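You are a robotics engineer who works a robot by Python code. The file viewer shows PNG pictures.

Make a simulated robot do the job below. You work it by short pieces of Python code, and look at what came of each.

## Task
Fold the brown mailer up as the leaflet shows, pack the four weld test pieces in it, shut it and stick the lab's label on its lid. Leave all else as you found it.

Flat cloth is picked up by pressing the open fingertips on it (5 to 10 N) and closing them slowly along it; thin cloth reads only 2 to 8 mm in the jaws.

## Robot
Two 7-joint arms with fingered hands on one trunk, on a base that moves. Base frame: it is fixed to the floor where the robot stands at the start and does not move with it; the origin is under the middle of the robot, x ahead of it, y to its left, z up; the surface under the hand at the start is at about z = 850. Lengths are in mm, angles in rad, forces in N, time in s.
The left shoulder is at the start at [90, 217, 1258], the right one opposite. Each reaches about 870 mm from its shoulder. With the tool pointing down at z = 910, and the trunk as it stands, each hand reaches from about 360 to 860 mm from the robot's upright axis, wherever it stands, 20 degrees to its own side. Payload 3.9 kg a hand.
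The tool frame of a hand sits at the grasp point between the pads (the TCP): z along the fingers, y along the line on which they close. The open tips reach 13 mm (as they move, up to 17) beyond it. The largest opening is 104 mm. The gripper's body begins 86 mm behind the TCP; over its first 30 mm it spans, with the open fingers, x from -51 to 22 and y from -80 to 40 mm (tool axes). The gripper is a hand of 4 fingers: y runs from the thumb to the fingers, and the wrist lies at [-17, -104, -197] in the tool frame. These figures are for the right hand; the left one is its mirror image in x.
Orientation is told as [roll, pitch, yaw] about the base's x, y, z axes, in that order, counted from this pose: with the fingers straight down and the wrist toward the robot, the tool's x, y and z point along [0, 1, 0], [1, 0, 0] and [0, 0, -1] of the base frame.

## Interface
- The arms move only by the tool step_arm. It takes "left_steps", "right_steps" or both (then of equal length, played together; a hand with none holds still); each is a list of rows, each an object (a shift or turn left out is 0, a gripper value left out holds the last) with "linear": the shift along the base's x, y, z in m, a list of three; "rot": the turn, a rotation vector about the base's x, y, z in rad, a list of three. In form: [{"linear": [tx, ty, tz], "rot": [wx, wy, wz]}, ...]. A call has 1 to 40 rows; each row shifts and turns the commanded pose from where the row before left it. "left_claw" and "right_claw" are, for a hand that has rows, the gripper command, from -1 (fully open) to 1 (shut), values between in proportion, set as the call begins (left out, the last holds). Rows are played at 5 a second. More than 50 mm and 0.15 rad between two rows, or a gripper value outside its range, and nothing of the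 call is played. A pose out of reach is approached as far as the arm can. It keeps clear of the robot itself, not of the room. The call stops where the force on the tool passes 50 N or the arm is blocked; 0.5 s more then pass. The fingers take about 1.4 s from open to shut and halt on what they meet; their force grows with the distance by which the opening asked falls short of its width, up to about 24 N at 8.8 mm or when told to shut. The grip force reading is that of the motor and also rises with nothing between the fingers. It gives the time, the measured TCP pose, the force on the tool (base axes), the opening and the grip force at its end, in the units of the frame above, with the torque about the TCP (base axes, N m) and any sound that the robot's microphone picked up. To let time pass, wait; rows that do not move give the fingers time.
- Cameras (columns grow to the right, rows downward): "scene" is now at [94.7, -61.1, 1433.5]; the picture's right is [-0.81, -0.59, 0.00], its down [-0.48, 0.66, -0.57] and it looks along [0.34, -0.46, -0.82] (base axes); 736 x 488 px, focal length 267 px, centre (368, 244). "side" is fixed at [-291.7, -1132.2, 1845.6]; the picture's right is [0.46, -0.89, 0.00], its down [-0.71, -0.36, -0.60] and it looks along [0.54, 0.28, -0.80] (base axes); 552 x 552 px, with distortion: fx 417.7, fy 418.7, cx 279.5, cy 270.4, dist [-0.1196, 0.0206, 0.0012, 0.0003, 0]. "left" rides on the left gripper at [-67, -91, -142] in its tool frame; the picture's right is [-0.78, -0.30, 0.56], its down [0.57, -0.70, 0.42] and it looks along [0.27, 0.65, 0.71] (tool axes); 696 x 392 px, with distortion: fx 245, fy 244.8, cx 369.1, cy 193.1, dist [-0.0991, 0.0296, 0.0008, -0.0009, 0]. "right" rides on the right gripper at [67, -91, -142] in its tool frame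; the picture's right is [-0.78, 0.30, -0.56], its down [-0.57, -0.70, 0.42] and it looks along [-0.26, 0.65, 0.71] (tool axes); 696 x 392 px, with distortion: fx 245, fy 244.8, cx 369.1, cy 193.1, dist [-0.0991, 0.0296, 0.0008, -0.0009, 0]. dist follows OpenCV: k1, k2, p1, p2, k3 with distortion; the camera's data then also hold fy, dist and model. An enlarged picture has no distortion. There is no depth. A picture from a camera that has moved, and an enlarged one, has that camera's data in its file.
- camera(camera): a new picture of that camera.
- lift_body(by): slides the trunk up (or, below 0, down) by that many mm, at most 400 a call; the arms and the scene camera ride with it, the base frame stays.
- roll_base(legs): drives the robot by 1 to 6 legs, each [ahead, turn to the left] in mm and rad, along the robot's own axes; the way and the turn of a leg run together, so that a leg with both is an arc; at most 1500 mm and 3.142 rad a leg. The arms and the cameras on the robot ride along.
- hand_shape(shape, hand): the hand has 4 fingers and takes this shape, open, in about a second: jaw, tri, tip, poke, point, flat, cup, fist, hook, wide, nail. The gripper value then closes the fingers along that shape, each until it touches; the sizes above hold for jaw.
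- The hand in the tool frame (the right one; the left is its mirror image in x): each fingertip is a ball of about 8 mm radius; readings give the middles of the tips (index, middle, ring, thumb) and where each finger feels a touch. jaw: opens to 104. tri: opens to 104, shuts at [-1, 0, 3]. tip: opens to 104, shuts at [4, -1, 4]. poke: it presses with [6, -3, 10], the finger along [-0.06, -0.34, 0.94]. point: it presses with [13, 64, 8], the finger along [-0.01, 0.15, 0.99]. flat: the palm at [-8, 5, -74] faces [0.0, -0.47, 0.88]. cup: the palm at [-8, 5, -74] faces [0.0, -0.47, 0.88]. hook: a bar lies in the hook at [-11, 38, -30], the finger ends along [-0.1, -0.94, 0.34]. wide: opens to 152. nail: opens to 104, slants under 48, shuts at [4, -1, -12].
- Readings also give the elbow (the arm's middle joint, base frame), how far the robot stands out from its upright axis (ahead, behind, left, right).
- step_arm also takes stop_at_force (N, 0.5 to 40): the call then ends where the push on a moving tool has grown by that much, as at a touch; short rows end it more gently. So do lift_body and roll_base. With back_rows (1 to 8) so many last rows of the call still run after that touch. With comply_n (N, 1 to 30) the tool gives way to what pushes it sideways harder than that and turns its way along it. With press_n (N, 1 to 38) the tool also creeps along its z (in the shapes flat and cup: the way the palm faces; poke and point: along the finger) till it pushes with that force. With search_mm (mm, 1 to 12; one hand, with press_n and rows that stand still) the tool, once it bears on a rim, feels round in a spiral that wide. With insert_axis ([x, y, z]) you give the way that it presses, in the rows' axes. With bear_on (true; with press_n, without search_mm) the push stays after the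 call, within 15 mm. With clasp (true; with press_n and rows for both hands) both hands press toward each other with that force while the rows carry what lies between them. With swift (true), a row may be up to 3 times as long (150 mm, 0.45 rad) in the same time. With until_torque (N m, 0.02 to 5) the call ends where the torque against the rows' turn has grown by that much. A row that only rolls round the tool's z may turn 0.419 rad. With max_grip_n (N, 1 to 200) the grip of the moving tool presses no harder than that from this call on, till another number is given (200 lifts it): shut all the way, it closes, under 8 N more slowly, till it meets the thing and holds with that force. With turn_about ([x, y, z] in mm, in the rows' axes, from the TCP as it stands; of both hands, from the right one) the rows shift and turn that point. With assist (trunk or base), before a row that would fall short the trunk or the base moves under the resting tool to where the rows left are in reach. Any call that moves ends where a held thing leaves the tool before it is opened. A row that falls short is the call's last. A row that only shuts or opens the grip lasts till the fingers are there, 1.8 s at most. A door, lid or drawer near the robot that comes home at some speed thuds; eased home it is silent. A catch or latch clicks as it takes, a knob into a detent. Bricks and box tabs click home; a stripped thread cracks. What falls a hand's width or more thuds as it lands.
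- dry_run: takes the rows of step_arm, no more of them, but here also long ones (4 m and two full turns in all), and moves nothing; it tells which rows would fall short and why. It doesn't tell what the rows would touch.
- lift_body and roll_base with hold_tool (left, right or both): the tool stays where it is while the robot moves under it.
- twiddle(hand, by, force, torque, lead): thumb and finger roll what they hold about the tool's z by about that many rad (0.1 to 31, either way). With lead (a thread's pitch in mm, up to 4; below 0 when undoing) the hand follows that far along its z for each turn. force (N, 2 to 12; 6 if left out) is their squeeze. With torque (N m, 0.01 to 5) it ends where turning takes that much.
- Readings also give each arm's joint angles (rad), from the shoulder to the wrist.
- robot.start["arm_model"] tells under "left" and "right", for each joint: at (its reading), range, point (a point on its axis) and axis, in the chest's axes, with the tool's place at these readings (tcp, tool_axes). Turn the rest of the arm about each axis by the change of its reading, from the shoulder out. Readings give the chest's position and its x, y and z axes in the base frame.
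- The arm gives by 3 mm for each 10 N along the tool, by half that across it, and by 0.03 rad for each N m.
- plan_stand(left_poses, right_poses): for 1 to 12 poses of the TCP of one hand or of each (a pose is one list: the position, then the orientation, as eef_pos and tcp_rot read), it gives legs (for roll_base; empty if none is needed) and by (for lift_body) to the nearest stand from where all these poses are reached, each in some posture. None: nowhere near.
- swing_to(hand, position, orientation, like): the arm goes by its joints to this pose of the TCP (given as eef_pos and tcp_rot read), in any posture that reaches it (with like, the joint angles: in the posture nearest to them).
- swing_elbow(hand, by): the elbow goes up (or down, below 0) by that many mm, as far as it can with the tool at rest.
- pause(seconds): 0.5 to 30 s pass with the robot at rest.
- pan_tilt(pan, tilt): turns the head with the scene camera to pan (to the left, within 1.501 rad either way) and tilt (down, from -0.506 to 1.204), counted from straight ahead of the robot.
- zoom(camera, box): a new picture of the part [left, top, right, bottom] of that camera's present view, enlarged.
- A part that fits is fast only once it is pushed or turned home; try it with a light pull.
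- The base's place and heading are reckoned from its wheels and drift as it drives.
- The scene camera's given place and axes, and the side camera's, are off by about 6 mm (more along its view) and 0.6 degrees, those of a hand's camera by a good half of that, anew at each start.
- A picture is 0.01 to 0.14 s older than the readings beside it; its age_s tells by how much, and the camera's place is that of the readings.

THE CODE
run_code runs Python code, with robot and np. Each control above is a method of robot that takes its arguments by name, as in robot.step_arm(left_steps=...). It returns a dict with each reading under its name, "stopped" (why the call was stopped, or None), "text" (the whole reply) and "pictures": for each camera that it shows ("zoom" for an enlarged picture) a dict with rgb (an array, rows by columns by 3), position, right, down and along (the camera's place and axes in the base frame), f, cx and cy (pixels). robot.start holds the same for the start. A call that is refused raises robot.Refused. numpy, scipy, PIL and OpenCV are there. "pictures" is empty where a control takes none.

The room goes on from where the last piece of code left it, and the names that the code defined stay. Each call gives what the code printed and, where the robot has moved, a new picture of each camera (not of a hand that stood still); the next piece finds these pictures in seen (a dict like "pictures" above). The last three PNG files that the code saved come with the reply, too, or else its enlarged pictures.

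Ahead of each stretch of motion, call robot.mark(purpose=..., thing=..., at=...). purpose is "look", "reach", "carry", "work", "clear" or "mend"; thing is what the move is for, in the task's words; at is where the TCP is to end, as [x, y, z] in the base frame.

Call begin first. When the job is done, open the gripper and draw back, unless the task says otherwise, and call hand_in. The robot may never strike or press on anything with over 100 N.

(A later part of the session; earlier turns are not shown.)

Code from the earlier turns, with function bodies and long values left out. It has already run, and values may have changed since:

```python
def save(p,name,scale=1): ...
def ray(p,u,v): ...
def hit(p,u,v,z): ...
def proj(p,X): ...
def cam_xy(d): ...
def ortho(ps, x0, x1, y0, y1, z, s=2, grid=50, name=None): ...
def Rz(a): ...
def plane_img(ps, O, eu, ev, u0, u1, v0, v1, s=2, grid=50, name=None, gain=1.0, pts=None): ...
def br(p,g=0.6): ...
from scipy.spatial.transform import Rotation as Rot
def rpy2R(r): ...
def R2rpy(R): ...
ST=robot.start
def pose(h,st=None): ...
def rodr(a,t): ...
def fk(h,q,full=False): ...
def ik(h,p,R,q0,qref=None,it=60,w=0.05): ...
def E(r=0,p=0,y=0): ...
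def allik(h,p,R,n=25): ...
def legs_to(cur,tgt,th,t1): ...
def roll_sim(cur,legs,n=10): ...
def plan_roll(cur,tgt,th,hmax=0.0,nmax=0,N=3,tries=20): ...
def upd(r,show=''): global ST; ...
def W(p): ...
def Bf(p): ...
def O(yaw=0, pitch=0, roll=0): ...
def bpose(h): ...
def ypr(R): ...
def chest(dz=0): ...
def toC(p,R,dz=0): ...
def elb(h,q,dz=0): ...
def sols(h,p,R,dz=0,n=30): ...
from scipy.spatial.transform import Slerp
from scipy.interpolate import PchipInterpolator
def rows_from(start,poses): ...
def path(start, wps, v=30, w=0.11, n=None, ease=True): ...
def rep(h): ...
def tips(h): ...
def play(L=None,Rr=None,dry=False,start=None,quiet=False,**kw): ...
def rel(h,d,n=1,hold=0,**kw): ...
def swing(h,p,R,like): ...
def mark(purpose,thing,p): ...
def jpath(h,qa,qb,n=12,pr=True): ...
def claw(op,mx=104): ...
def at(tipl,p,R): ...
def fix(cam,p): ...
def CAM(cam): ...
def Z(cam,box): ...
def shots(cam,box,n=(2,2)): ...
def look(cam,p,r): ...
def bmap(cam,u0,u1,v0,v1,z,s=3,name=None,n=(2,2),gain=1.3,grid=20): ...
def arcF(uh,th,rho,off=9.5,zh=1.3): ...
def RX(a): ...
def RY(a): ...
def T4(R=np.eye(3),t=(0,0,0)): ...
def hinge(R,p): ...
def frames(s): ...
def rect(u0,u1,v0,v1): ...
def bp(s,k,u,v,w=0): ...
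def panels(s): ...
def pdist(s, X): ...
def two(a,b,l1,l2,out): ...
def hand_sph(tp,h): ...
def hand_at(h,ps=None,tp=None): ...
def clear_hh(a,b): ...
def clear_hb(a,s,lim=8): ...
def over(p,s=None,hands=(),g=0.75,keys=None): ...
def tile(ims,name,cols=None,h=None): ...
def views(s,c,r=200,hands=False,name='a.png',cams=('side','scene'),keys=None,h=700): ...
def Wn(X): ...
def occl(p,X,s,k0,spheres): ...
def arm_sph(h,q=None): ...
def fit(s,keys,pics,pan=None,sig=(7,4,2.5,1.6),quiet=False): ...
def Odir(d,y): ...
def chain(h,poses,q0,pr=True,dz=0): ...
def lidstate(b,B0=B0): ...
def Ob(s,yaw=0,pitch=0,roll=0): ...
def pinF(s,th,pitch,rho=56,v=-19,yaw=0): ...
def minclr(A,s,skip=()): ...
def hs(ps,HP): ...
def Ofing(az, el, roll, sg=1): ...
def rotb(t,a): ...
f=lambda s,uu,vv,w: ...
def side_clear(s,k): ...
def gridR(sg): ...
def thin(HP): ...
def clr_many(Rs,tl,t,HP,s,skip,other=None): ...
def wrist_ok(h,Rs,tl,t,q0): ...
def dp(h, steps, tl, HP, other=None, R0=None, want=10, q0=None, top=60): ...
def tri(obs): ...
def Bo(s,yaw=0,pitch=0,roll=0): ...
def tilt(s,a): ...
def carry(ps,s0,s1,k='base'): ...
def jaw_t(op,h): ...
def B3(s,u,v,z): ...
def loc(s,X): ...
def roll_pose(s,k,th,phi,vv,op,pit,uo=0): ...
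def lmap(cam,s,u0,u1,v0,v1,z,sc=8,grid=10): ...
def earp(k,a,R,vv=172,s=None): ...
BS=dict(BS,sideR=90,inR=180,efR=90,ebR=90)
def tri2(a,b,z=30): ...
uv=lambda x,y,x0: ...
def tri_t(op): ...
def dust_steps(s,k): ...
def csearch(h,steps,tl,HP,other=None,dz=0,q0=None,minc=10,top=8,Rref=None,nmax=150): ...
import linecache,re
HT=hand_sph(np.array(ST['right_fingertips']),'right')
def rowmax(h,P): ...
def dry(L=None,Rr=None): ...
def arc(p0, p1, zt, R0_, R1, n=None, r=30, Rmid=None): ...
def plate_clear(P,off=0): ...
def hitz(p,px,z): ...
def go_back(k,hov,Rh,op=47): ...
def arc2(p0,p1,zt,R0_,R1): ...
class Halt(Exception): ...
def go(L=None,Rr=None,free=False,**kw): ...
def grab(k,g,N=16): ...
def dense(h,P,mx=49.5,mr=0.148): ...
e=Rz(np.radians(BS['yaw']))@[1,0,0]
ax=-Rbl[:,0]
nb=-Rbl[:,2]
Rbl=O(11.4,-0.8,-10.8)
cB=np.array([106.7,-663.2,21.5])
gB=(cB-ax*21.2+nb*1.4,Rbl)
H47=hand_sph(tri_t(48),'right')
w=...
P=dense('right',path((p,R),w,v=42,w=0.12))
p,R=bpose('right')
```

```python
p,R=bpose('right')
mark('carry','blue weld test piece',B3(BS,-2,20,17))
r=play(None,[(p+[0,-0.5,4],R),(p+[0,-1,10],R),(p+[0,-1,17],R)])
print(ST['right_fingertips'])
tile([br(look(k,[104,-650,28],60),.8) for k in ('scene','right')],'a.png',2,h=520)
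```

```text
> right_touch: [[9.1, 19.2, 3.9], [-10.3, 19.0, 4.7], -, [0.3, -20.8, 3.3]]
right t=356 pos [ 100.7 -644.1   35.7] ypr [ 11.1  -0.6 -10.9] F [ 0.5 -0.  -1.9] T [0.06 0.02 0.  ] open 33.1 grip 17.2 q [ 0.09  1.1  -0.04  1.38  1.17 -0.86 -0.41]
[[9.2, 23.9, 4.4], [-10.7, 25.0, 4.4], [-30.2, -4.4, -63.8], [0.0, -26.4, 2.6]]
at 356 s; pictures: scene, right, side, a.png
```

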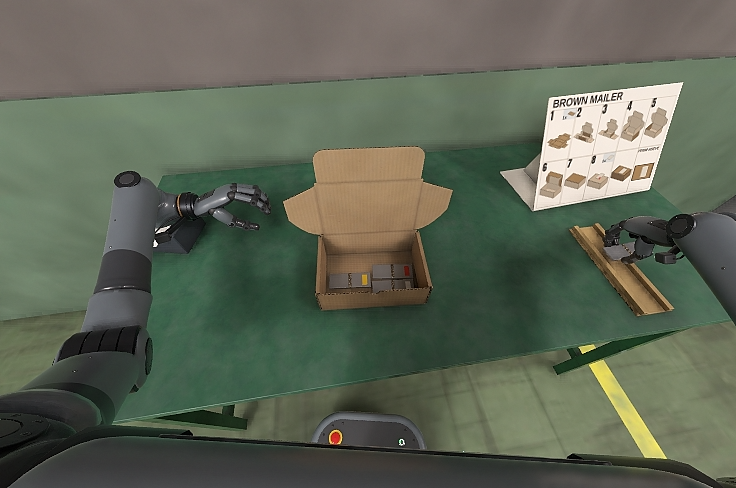

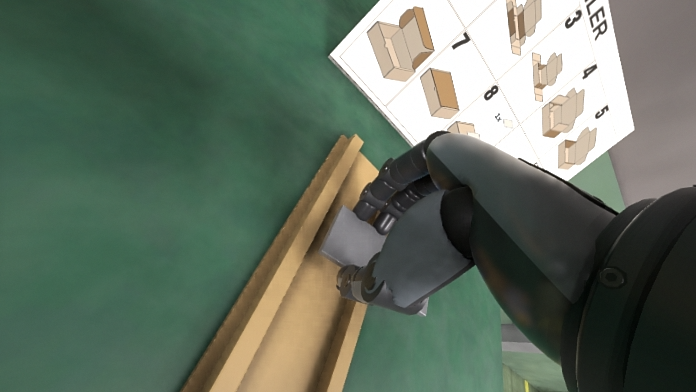

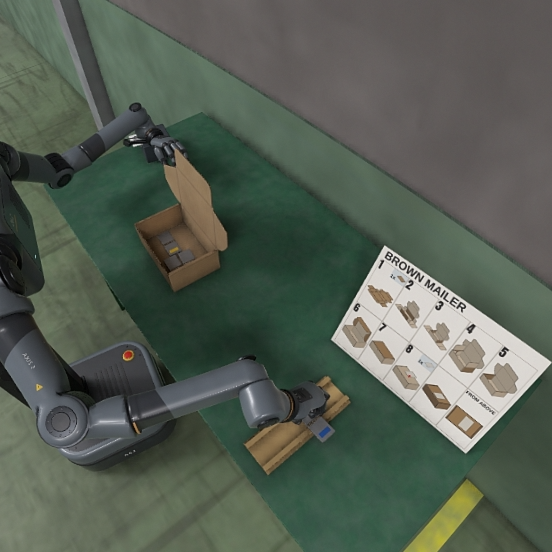

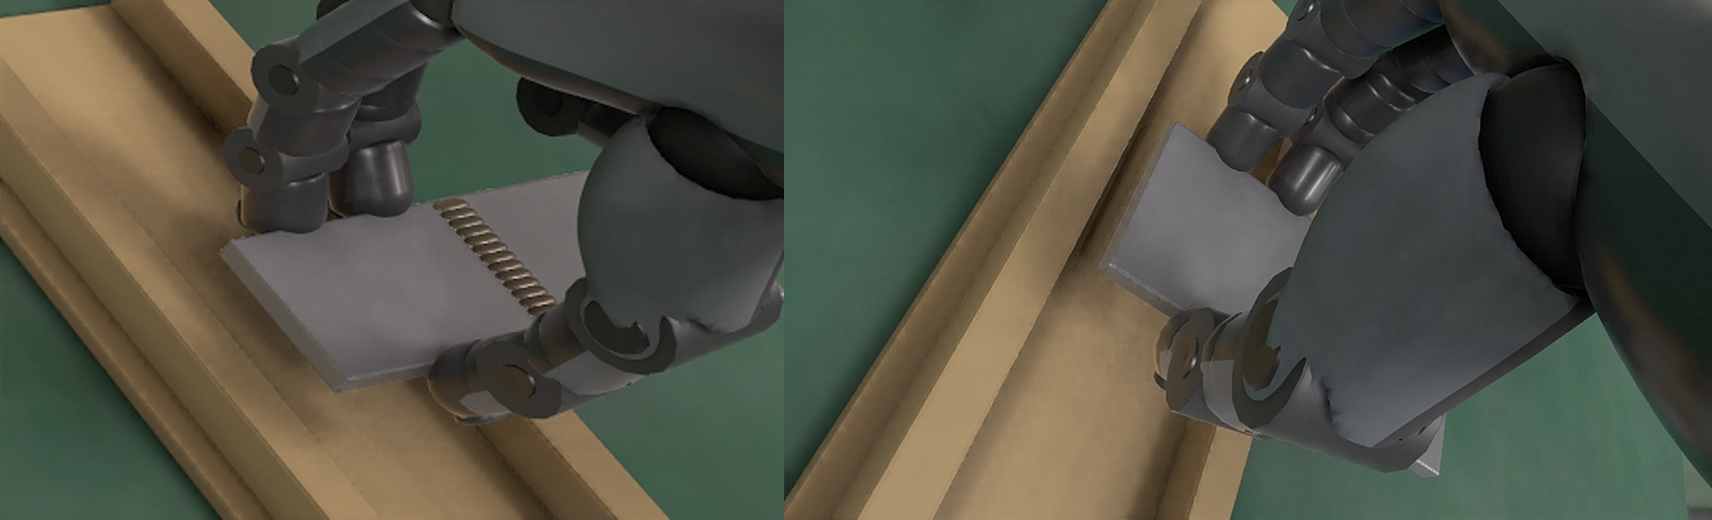

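```python
pa=Z('right',[310,190,410,280]); sa=look('scene',[104,-650,30],35)
r=upd(robot.pause(seconds=2.0)); rep('right'); print(ST['right_fingertips'])
pb=Z('right',[310,190,410,280]); sb=look('scene',[104,-650,30],35)
tile([br(x,.8) for x in (pa,pb,sa,sb)],'a.png',2,h=520)
print(pa['rgb'].shape)
```

```text
> right_touch: [[9.0, 18.1, 4.4], [-11.0, 19.8, 4.1], -, [-0.3, -20.4, 3.0]]
right t=358 pos [ 101.6 -643.9   34.8] ypr [ 11.2  -0.6 -10.9] F [ 0.3 -0.2 -1.8] T [0.04 0.01 0.  ] open 33.1 grip 17.2 q [ 0.09  1.1  -0.04  1.38  1.17 -0.86 -0.41]
[[9.0, 24.6, 3.8], [-10.7, 25.0, 4.4], [-30.2, -4.4, -63.8], [0.0, -26.4, 2.6]]
(390, 696, 3)
at 358 s; pictures: scene, side, a.png
```

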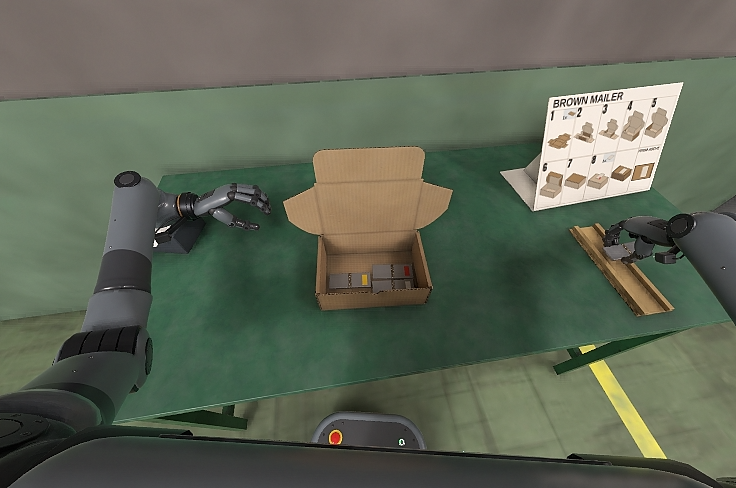

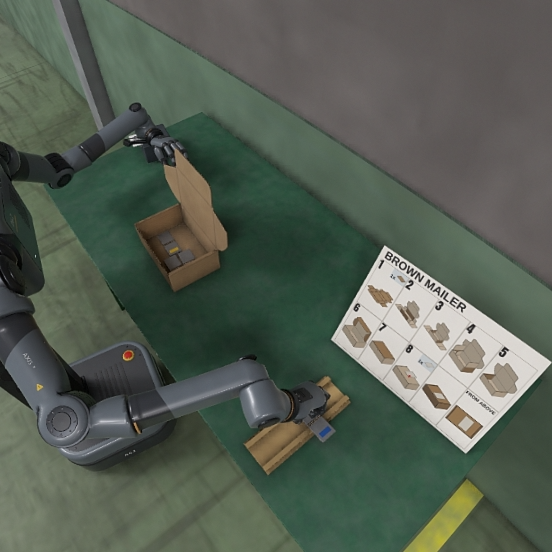

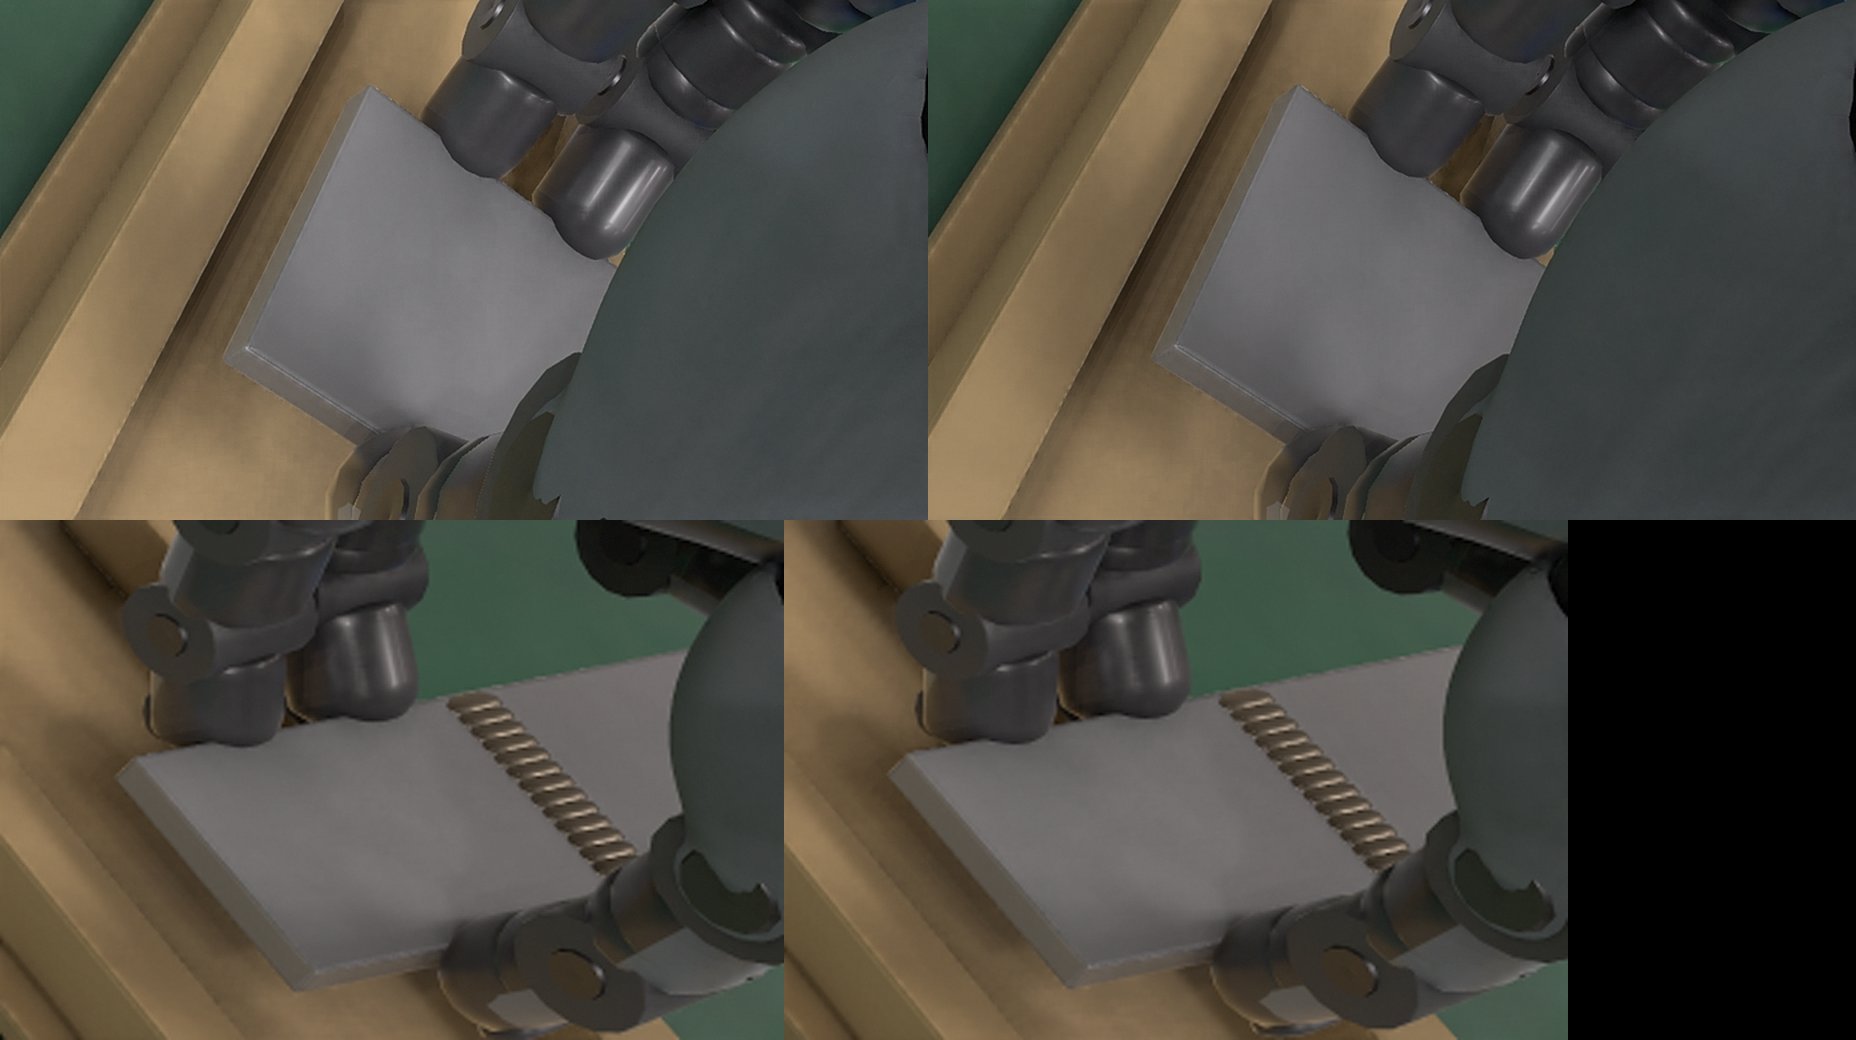

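```python
def spl(start,wps,vmax=35,v0=6,k=0.28,wmax=0.11):
    # smooth path with gentle ramps at both ends
    C=np.array([start[0]]+[np.asarray(x[0],float) for x in wps]); Rs=Rot.from_matrix([start[1]]+[x[1] for x in wps])
    d=np.maximum(np.maximum(np.linalg.norm(np.diff(C,axis=0),axis=1),(Rs[1:]*Rs[:-1].inv()).magnitude()/wmax*vmax),1e-3); s=np.r_[0,np.cumsum(d)]
    F=PchipInterpolator(s,C); ss=np.linspace(0,s[-1],600); vel=np.minimum(vmax,v0+k*np.minimum(ss,s[-1]-ss)); t=np.r_[0,np.cumsum(np.diff(ss)/vel[1:])]; N=int(np.ceil(t[-1]))
    sk=np.clip(np.interp(np.arange(1,N+1)/N*t[-1],t,ss),0,s[-1]); return list(zip(F(sk),Slerp(s,Rs)(sk).as_matrix()))
p,R=bpose('right'); Rp_=Ob(BS,0,-0.8,2.5); tgt=B3(BS,-2,20,19)
w=[(p+[0,12,9],O(11,-0.7,-9)),(np.array([85.,-540,44]),O(10,-0.8,0)),(np.array([45.,-370,48]),O(8,-0.8,2)),(B3(BS,-2,-235,92),Rp_),(B3(BS,-2,-160,108),Rp_),(B3(BS,-2,-25,106),Rp_),(B3(BS,-2,14,72),Rp_),(B3(BS,-2,20,40),Rp_),(tgt,Rp_)]
P=spl((p,R),w,vmax=36)
print(len(P),rowmax('right',P),plate_clear(P,-21),min(minclr(hs(q_,HT),BS) for q_ in P[:-3]))
if dry(None,P) and plate_clear(P,-21)>9:
    go(None,P)
    tile([br(look(k,B3(BS,0,0,30),120),.7) for k in ('scene','right','side')],'a.png',3,h=520)
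```

```text
28 (36, np.float64(0.045)) 17.2 (15.0, 'spR-midtip')
['every row is in reach']
STOPPED: stopped in row 16 (right hand): the held thing left the tool; the commanded pose is now the measured one
right t=362 pos [  33.2 -286.2   80.8] ypr [ 6.9 -1.3  2.3] F [-0.9 -0.8  0. ] T [ 0.03 -0.01  0.  ] open 8.8 grip 0.0 q [-0.08  0.87 -0.26  2.32  0.49 -1.23  0.61]
Traceback (most recent call last):
  File "code145", line 12, in <module>
    go(None,P)
    ~~^^^^^^^^
  File "code130", line 4, in go
    if r['stopped']: raise Halt(r['stopped'])
                     ^^^^^^^^^^^^^^^^^^^^^^^^
Halt: stopped in row 16 (right hand): the held thing left the tool; the commanded pose is now the measured one
at 362 s; pictures: scene, right, side
```

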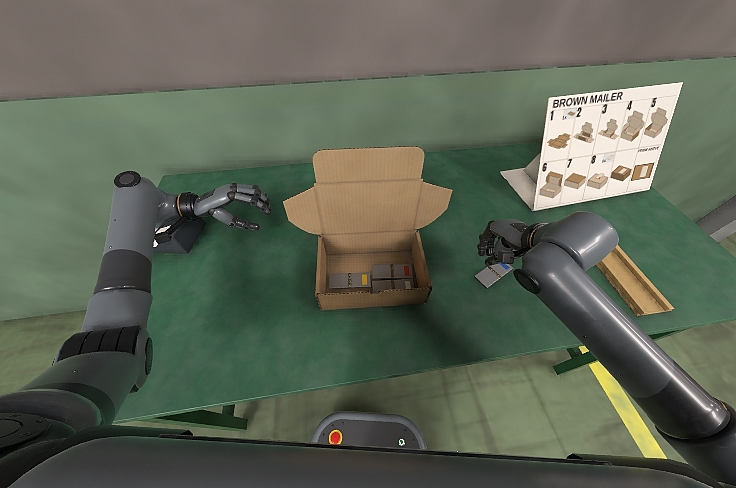

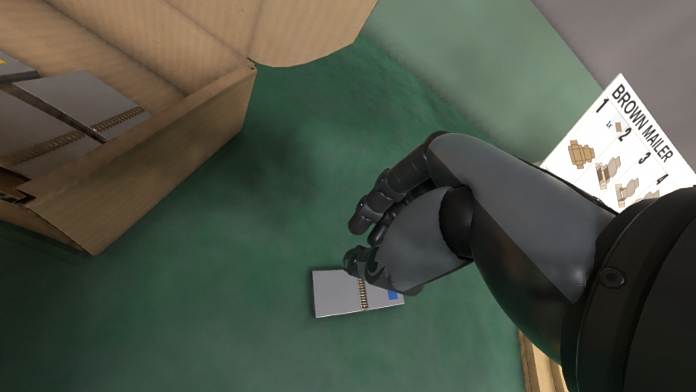

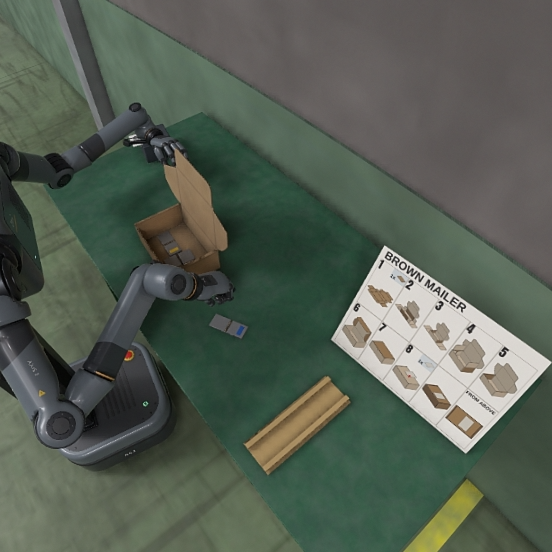

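```python
tile([bmap(k,-60,110,-420,-260,5.4,s=3.6,gain=1.2,n=(1,1),grid=10) for k in ('right','scene','side')],'b.png',3)
print(np.array(ST['right_joint angles']))
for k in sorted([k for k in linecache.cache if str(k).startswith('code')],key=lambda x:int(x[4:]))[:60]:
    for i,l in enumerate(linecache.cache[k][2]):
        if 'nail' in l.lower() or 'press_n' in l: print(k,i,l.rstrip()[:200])
```

```text
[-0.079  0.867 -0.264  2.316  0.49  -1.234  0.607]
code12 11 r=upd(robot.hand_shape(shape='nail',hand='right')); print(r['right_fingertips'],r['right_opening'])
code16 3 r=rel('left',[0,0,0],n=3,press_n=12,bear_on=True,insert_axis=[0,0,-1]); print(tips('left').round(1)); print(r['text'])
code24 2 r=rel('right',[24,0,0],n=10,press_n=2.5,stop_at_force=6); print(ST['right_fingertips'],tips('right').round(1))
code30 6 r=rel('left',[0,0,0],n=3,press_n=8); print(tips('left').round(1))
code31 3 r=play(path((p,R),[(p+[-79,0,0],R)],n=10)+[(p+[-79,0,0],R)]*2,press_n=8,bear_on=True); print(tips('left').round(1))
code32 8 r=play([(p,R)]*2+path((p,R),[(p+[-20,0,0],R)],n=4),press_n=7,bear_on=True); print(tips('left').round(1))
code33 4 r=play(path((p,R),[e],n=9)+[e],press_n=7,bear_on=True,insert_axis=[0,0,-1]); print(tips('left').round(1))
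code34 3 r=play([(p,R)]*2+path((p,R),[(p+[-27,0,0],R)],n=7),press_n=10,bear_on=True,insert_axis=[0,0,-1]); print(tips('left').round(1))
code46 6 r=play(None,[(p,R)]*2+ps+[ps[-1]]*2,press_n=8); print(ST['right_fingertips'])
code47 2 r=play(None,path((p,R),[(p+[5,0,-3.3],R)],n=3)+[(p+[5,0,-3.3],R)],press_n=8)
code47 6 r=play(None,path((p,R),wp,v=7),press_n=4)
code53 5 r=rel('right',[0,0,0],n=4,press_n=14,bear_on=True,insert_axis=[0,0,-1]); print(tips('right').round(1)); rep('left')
at 362 s; pictures: b.png
```

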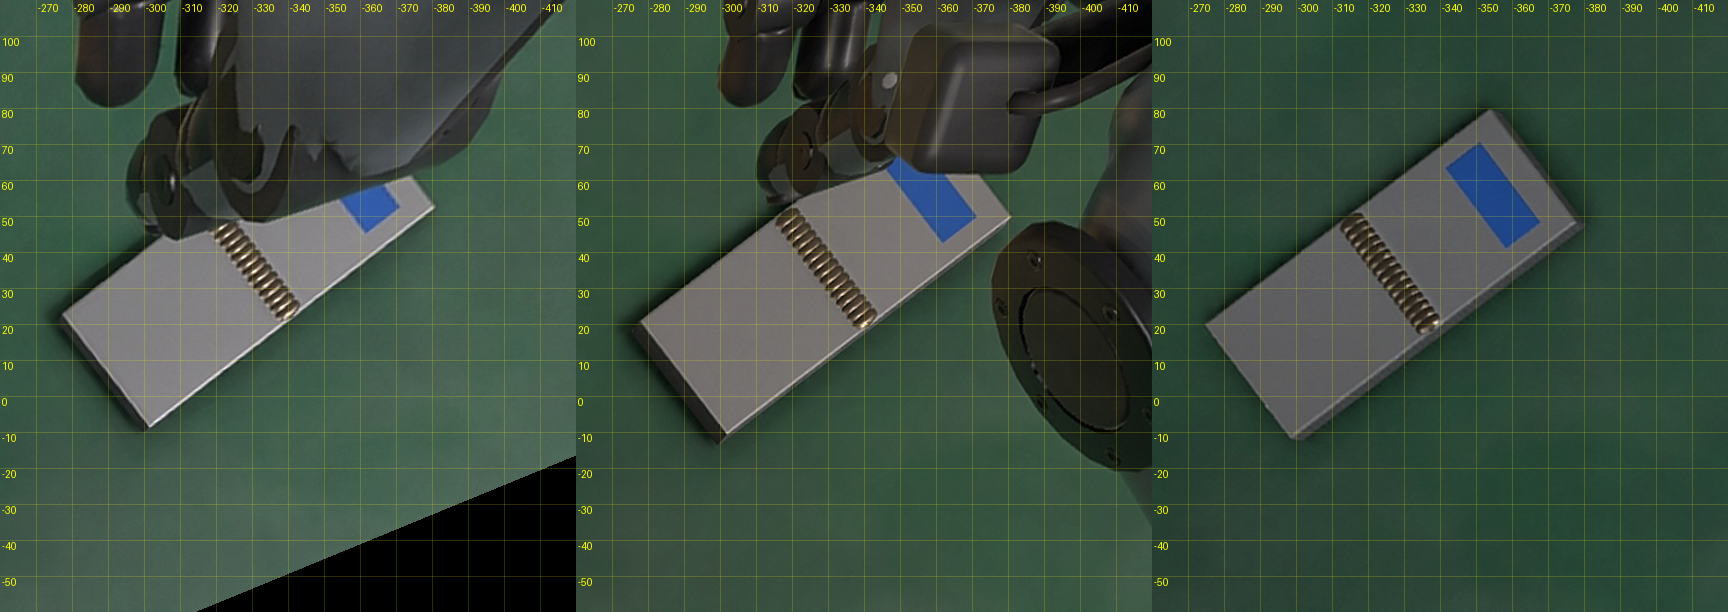

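```python
mark('mend','blue weld test piece',[37,-328,0])
r=upd(robot.hand_shape(shape='nail',hand='right'))
Rn=O(38.5); NM=np.array([5.2,-0.8,0])
gN=at(NM,[36.8,-328.2,14],Rn)
P=path(bpose('right'),[(gN[0]+[0,0,22],O(34)),gN],v=20,w=0.11); print(len(P))
if dry(None,P+[(gN[0]-[0,0,16],Rn)]):
    go(None,P,right_claw=claw(50))
    print(ST['right_fingertips']); print(tips('right').round(1).tolist())
    tile([bmap(k,-30,100,-400,-260,7,s=4.5,gain=1.2,n=(1,1),grid=10) for k in ('right','scene')],'b.png',2)
    tile([br(look(k,[37,-328,10],60),.7) for k in ('scene','right')],'a.png',2,h=520)
```

```text
7
['every row is in reach']
right t=365 pos [  41.4 -329.5   13.8] ypr [38.6  0.1 -0.1] F [0.1 0.6 0. ] T [ 0.01 -0.   -0.02] open 48.1 grip 0.1 q [-0.06  1.03 -0.24  2.06  1.08 -0.95 -0.19]
[[10.6, 29.0, -10.6], [-11.5, -3.2, -46.9], [-29.8, -7.6, -55.3], [-0.2, -32.2, -8.9]]
[[57.5, -303.1, 24.3], [46.1, -340.4, 60.7], [54.1, -357.5, 69.1], [16.4, -349.8, 22.8]]
at 365 s; pictures: scene, right, side, b.png, a.png
```

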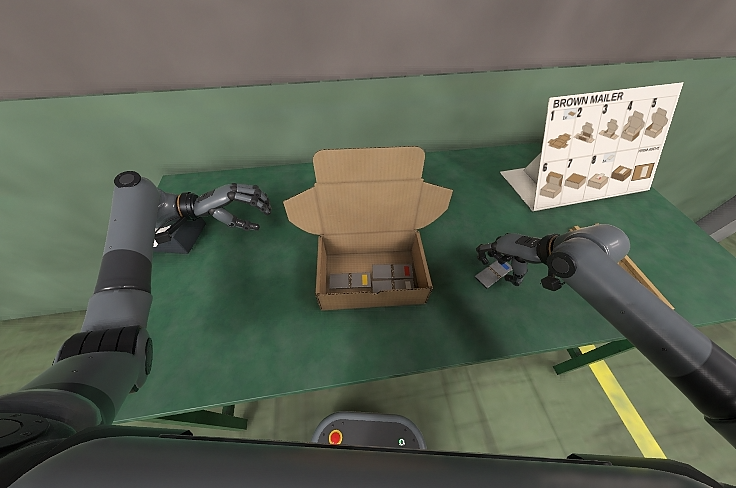

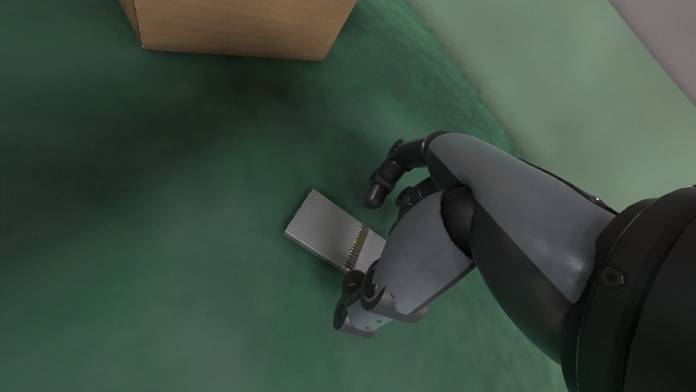

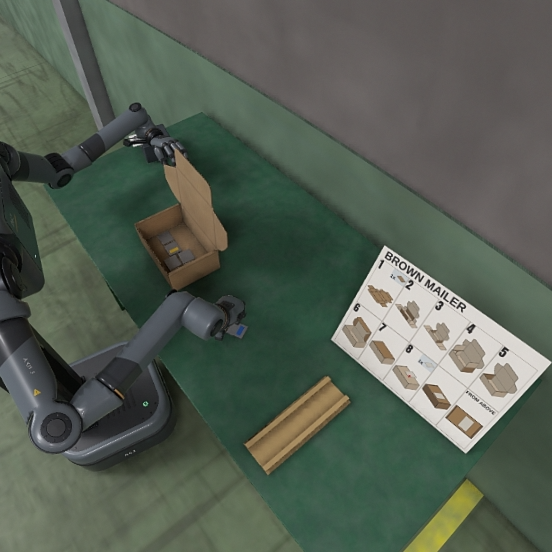

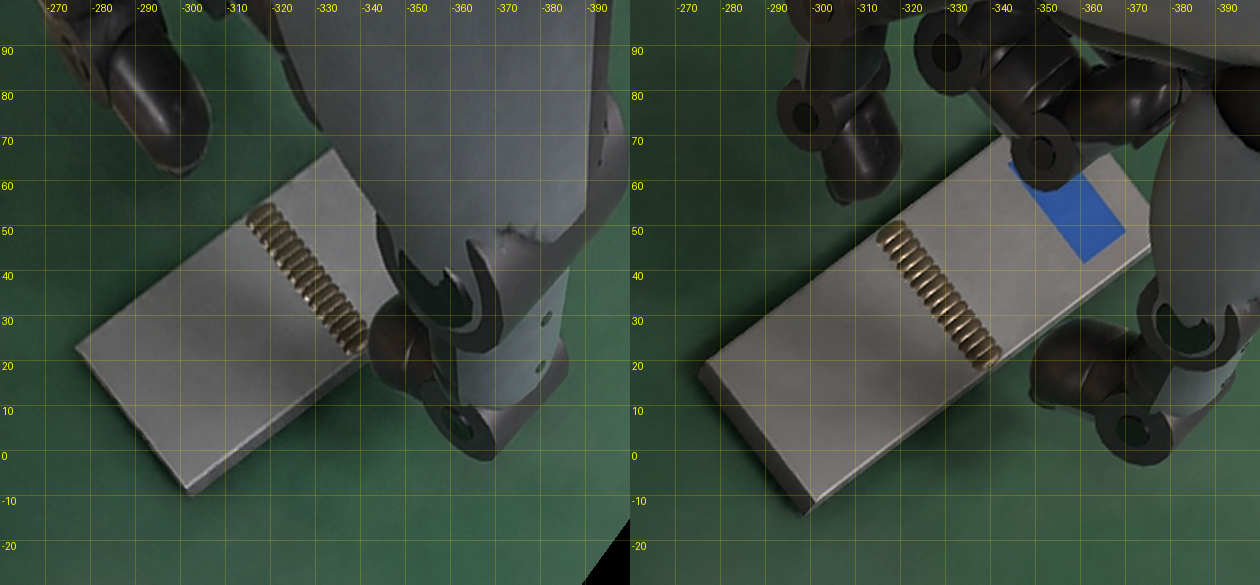

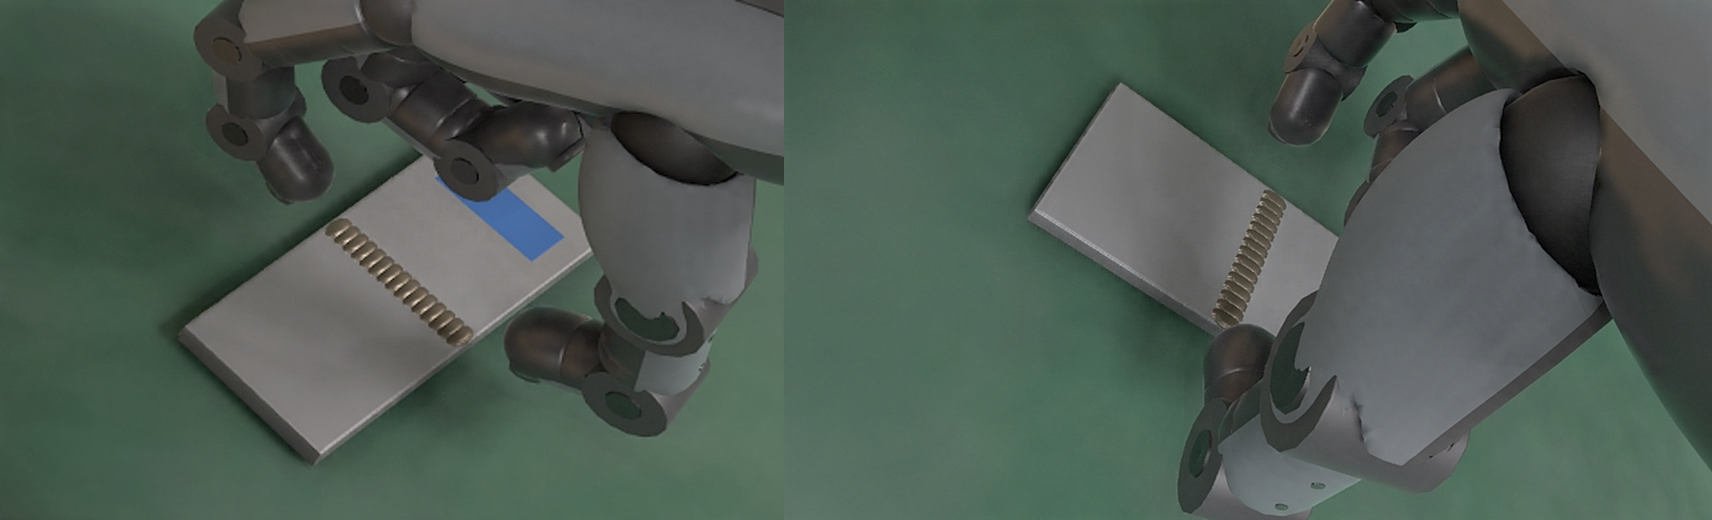

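```python
p,R=bpose('right')
go(None,[(p+[0.3,-0.4,-7],R),(p+[0.6,-0.8,-13],R)],quiet=True)
r=upd(robot.step_arm(right_steps=[{'linear':[0,0,0]}]*4,press_n=3)); rep('right')
r=upd(robot.step_arm(right_steps=[{'linear':[0,0,0]}]*6,press_n=3,right_claw=1,max_grip_n=5)); rep('right')
print(ST['right_fingertips'])
tile([br(look(k,[37,-328,8],45),.7) for k in ('scene','right','side')],'a.png',2,h=520)
```

```text
> right_touch: [[14.6, 27.8, -2.3], -, -, [6.6, -28.5, -3.1]]
right t=366 pos [  40.9 -331.8   -3.3] ypr [38.5 -0.1  0.1] F [0.1 1.1 3.7] T [ 0.06  0.02 -0.01] open 49.5 grip 0.1 q [-0.06  1.01 -0.26  2.02  1.06 -0.92 -0.22]
  > right_touch: [[9.6, 19.7, -10.4], -, -, [-1.7, -21.4, -6.7]]
right t=368 pos [  40.5 -332.2   -4.4] ypr [38.5  0.1  0.1] F [-0.5 -0.5  2.3] T [ 0.04  0.03 -0.04] open 37.3 grip 5.2 q [-0.06  1.01 -0.27  2.02  1.06 -0.92 -0.22]
[[8.6, 25.0, -12.5], [-10.9, -2.5, -53.1], [-29.9, -7.1, -61.1], [0.6, -26.7, -12.8]]
at 368 s; pictures: scene, right, side, a.png
```

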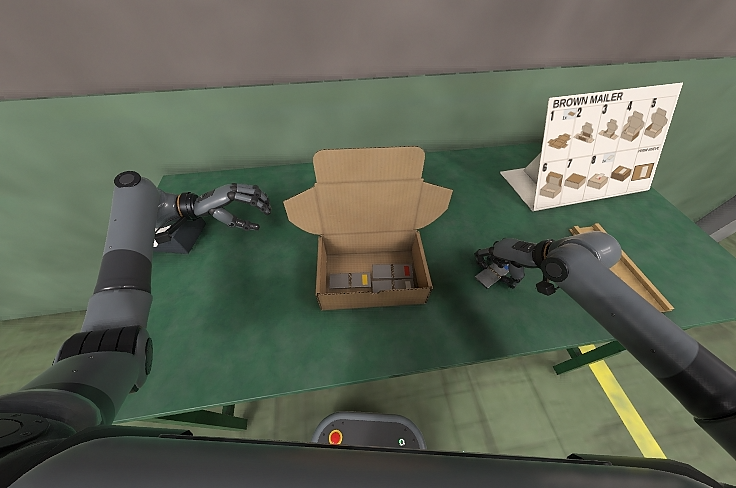

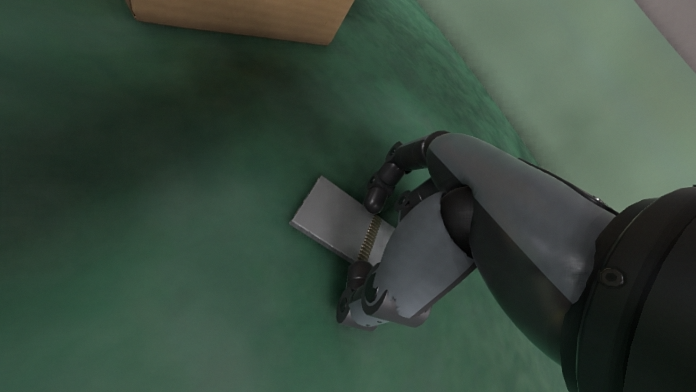

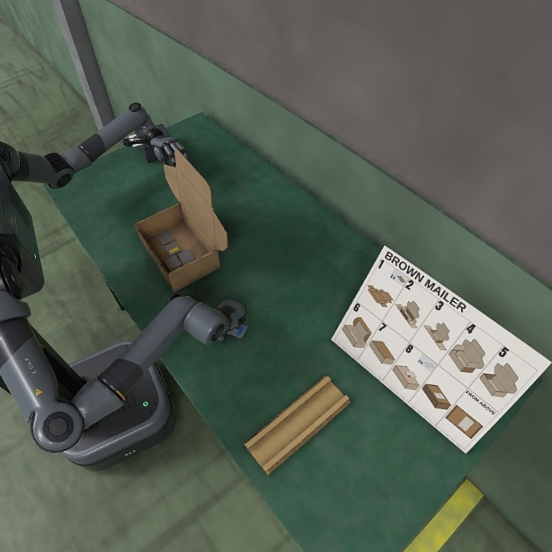

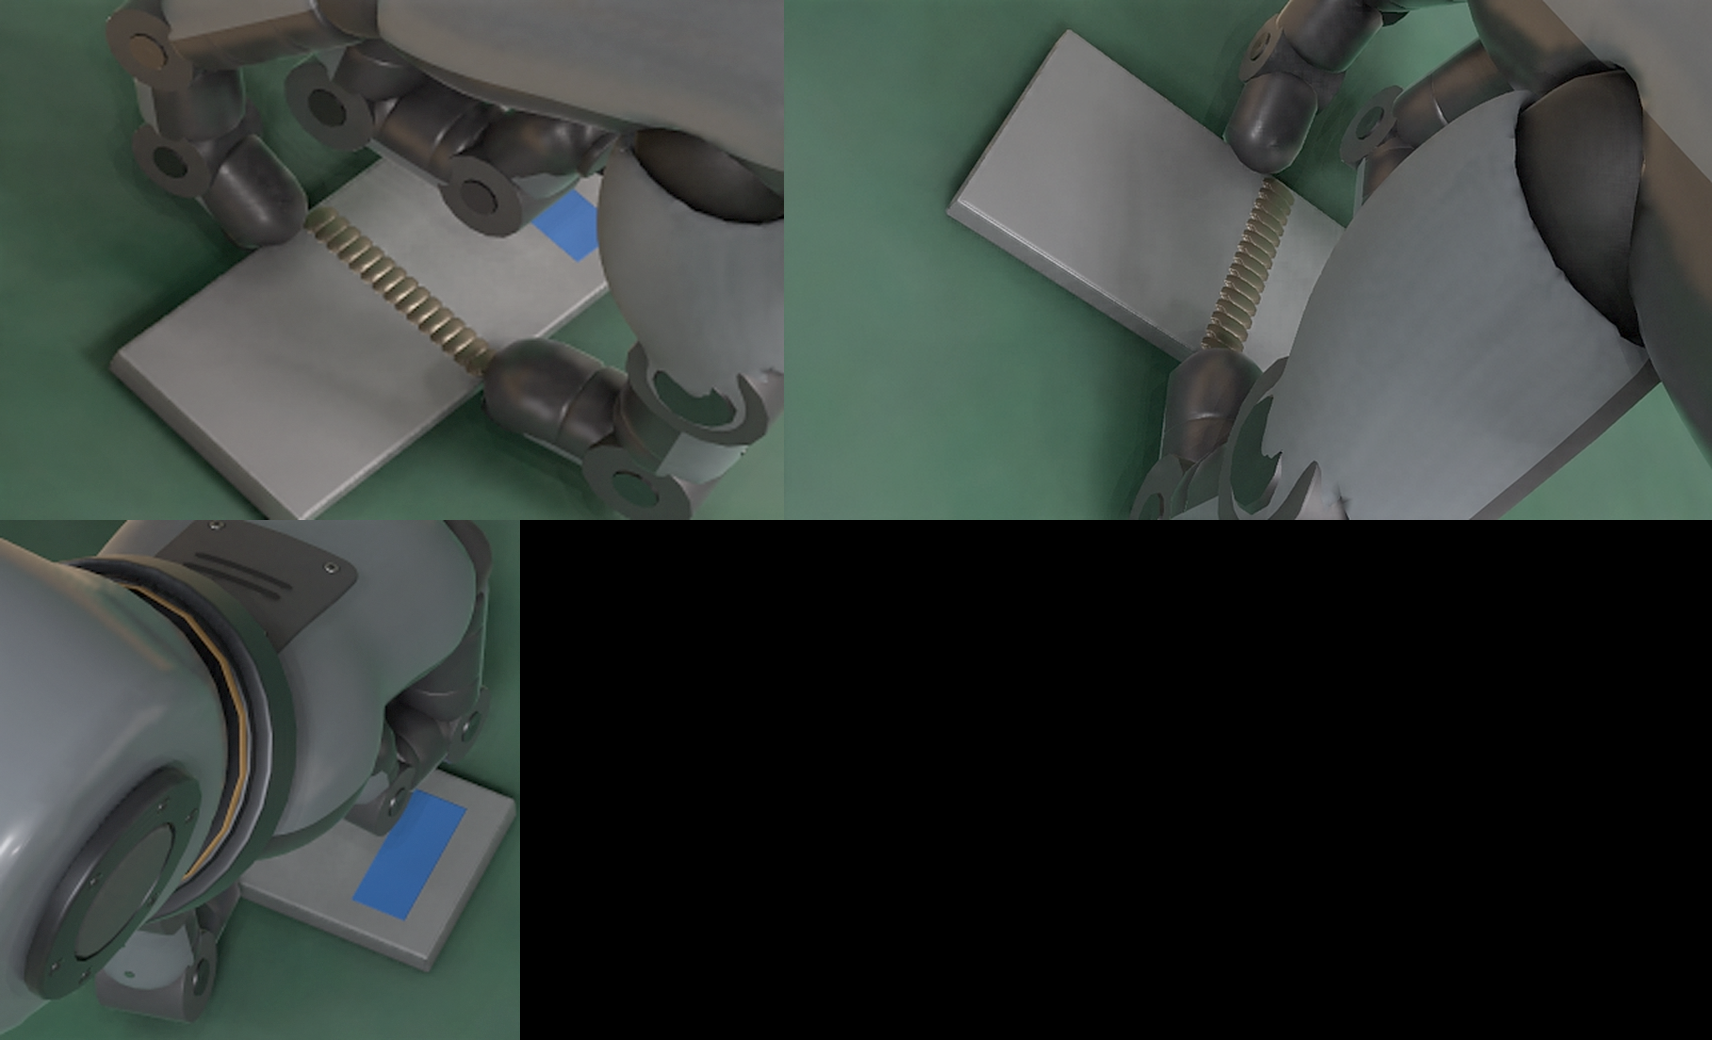

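```python
import inspect
print(BS)
print(rep('right')); print(rep('left'))
print(ST.keys())
```

```text
{'u': 4.4, 'v': -19.3, 'yaw': 6.7, 'front': 89.3, 'back': 85.8, 'lid': 0, 'dustL': 12.3, 'tuck': 0, 'dustR': 0.6, 'ebL': 90, 'efL': 90, 'z': 0, 'pitch': 0, 'roll': 0, 'sideL': 90, 'inL': 180, 'ebR': 90, 'efR': 90, 'sideR': 90, 'inR': 180}
right t=368 pos [  40.5 -332.2   -4.4] ypr [38.5  0.1  0.1] F [-0.5 -0.5  2.3] T [ 0.04  0.03 -0.04] open 37.3 grip 5.2 q [-0.06  1.01 -0.27  2.02  1.06 -0.92 -0.22]
None
left t=368 pos [109.1 257.9  96. ] ypr [-58.1 -44.8 -21. ] F [ 0.3 -1.3  0. ] T [-0.03  0.01 -0.01] open 38.3 grip 0.1 q [ 0.38  0.57  0.29  1.2   1.9  -1.65 -1.15]
None
dict_keys(['stopped', 'text', 'clock', 'left_eef_pos', 'left_tcp_rot', 'left_ft_force', 'left_torque', 'left_opening', 'left_grip_force', 'left_shape', 'left_fingertips', 'left_joint angles', 'left_elbow', 'right_eef_pos', 'right_tcp_rot', 'right_ft_force', 'right_torque', 'right_opening', 'right_grip_force', 'right_shape', 'right_fingertips', 'right_joint angles', 'right_elbow', 'trunk travel left (down, up)', 'robot x, y, heading', 'stands out', 'chest position', 'chest axes', 'head pan, tilt', 'pictures', 'arm_model', "left joints allow a turn about the tool's z of", 'left_touch', 'stopped in row 6 (left hand)', 'left_mean force', 'left_still pressing with', 'right_mean force', "right joints allow a turn about the tool's z of", 'right_touch', 'stopped in row 7 (right hand)', 'stopped in row 10 (right hand)', 'stopped in row 5 (left hand)', 'stopped in row 4 (right hand)', 'right_still pressing with', 'stopped in row 2 (left hand)', 'heard', 'stopped in row 2 (right hand)', 'stopped in row 5 (right hand)', 'stopped in row 13 (right hand)', 'stopped in row 16 (right hand)'])
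at 368 s; pictures: none, as the robot has not moved
```

```python
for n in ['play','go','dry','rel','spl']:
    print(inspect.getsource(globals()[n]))
print(ST['right_fingertips'],ST['right_touch'])
ims=[look(k,[38,-328,3],70) for k in ('side','scene','right')]
tile([i['rgb'] for i in ims],'a.png',3,h=420)
```

```text
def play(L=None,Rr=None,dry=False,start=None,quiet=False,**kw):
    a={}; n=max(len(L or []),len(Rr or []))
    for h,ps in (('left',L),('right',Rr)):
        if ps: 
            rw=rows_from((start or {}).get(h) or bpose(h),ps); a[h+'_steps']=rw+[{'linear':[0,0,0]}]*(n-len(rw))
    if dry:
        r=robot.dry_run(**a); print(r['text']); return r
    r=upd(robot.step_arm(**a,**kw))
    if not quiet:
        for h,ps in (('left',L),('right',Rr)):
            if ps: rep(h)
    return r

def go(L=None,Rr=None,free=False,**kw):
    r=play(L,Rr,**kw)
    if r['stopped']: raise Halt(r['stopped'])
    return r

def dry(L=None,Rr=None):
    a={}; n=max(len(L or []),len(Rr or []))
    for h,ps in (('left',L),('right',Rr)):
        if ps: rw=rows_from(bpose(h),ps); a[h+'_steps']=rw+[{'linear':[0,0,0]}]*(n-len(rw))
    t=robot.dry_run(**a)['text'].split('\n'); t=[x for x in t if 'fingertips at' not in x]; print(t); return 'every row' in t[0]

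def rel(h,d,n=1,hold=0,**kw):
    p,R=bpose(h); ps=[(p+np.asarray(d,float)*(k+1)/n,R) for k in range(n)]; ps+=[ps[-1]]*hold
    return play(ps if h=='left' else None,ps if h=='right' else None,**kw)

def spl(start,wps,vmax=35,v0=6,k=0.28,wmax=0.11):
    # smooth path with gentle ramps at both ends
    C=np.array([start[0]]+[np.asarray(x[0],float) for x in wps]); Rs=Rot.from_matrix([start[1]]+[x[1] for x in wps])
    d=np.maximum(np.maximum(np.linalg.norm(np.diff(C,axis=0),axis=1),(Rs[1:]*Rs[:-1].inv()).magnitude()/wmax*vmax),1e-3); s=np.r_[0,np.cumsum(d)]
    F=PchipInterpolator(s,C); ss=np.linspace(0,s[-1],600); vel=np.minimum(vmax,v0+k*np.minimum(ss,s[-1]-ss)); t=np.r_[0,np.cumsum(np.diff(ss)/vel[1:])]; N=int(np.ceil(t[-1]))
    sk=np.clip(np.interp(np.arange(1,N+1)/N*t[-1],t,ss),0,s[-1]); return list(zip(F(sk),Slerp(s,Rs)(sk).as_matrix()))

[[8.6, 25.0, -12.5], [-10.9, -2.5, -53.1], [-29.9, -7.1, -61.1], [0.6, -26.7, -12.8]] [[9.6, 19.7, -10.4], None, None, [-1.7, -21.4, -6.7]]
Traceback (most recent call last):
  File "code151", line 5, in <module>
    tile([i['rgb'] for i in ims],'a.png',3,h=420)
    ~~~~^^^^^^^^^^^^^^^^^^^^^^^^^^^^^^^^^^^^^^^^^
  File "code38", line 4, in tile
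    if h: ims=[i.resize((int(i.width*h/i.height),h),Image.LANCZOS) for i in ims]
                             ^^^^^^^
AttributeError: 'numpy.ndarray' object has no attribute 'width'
at 368 s; pictures: 1009_zoom.png, 1011_zoom.png, 1013_zoom.png
```

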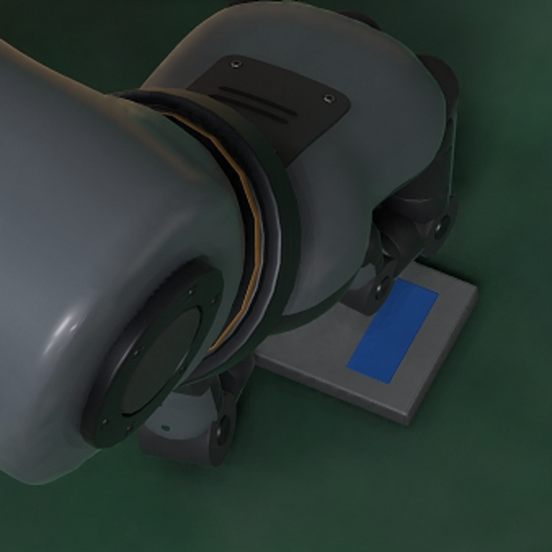

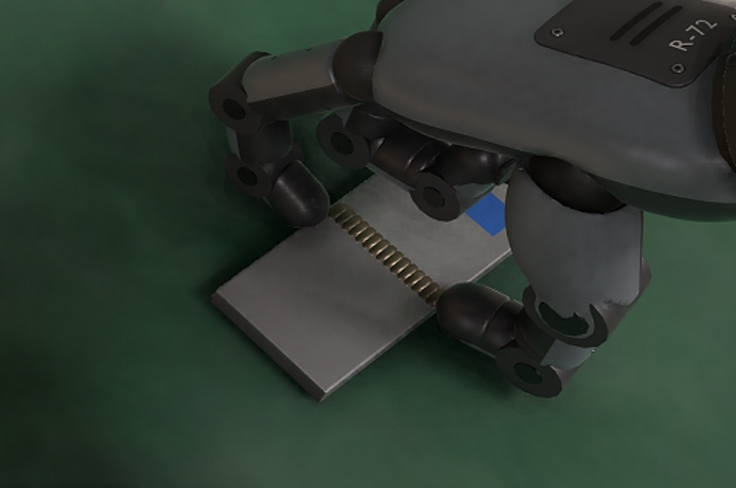

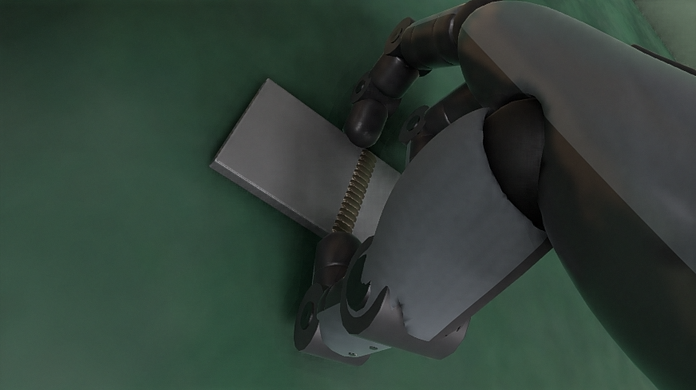

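```python
mark('carry','blue weld test piece',[40,-332,14])
r=upd(robot.step_arm(right_steps=[{'linear':[0,0,0.005]},{'linear':[0,0,0.006]},{'linear':[0,0,0.006]},{'linear':[0,0,0]},{'linear':[0,0,0]},{'linear':[0,0,0]}]))
rep('right'); print(r['stopped'],ST['right_fingertips'],ST['right_touch'],ST.get('right_mean force'))
ims=[look(k,[38,-328,10],70) for k in ('side','scene','right')]
```

```text
STOPPED: stopped in row 4 (right hand): the held thing left the tool; the commanded pose is now the measured one
right t=370 pos [  40.2 -332.1    7.3] ypr [38.5  0.1  0. ] F [-0.4 -0.5  0.8] T [ 0.01 -0.01  0.02] open 22.3 grip 0.0 q [-0.06  1.02 -0.25  2.04  1.07 -0.93 -0.2 ]
stopped in row 4 (right hand): the held thing left the tool; the commanded pose is now the measured one [[9.8, 16.6, -12.2], [-11.3, -2.8, -46.3], [-30.1, -6.9, -54.1], [1.1, -20.0, -12.5]] [[9.6, 19.7, -10.4], None, None, [-1.7, -21.4, -6.7]] [0.16, -0.1, 2.02]
at 370 s; pictures: scene, right, side, 1016_zoom.png, 1018_zoom.png, 1020_zoom.png
```

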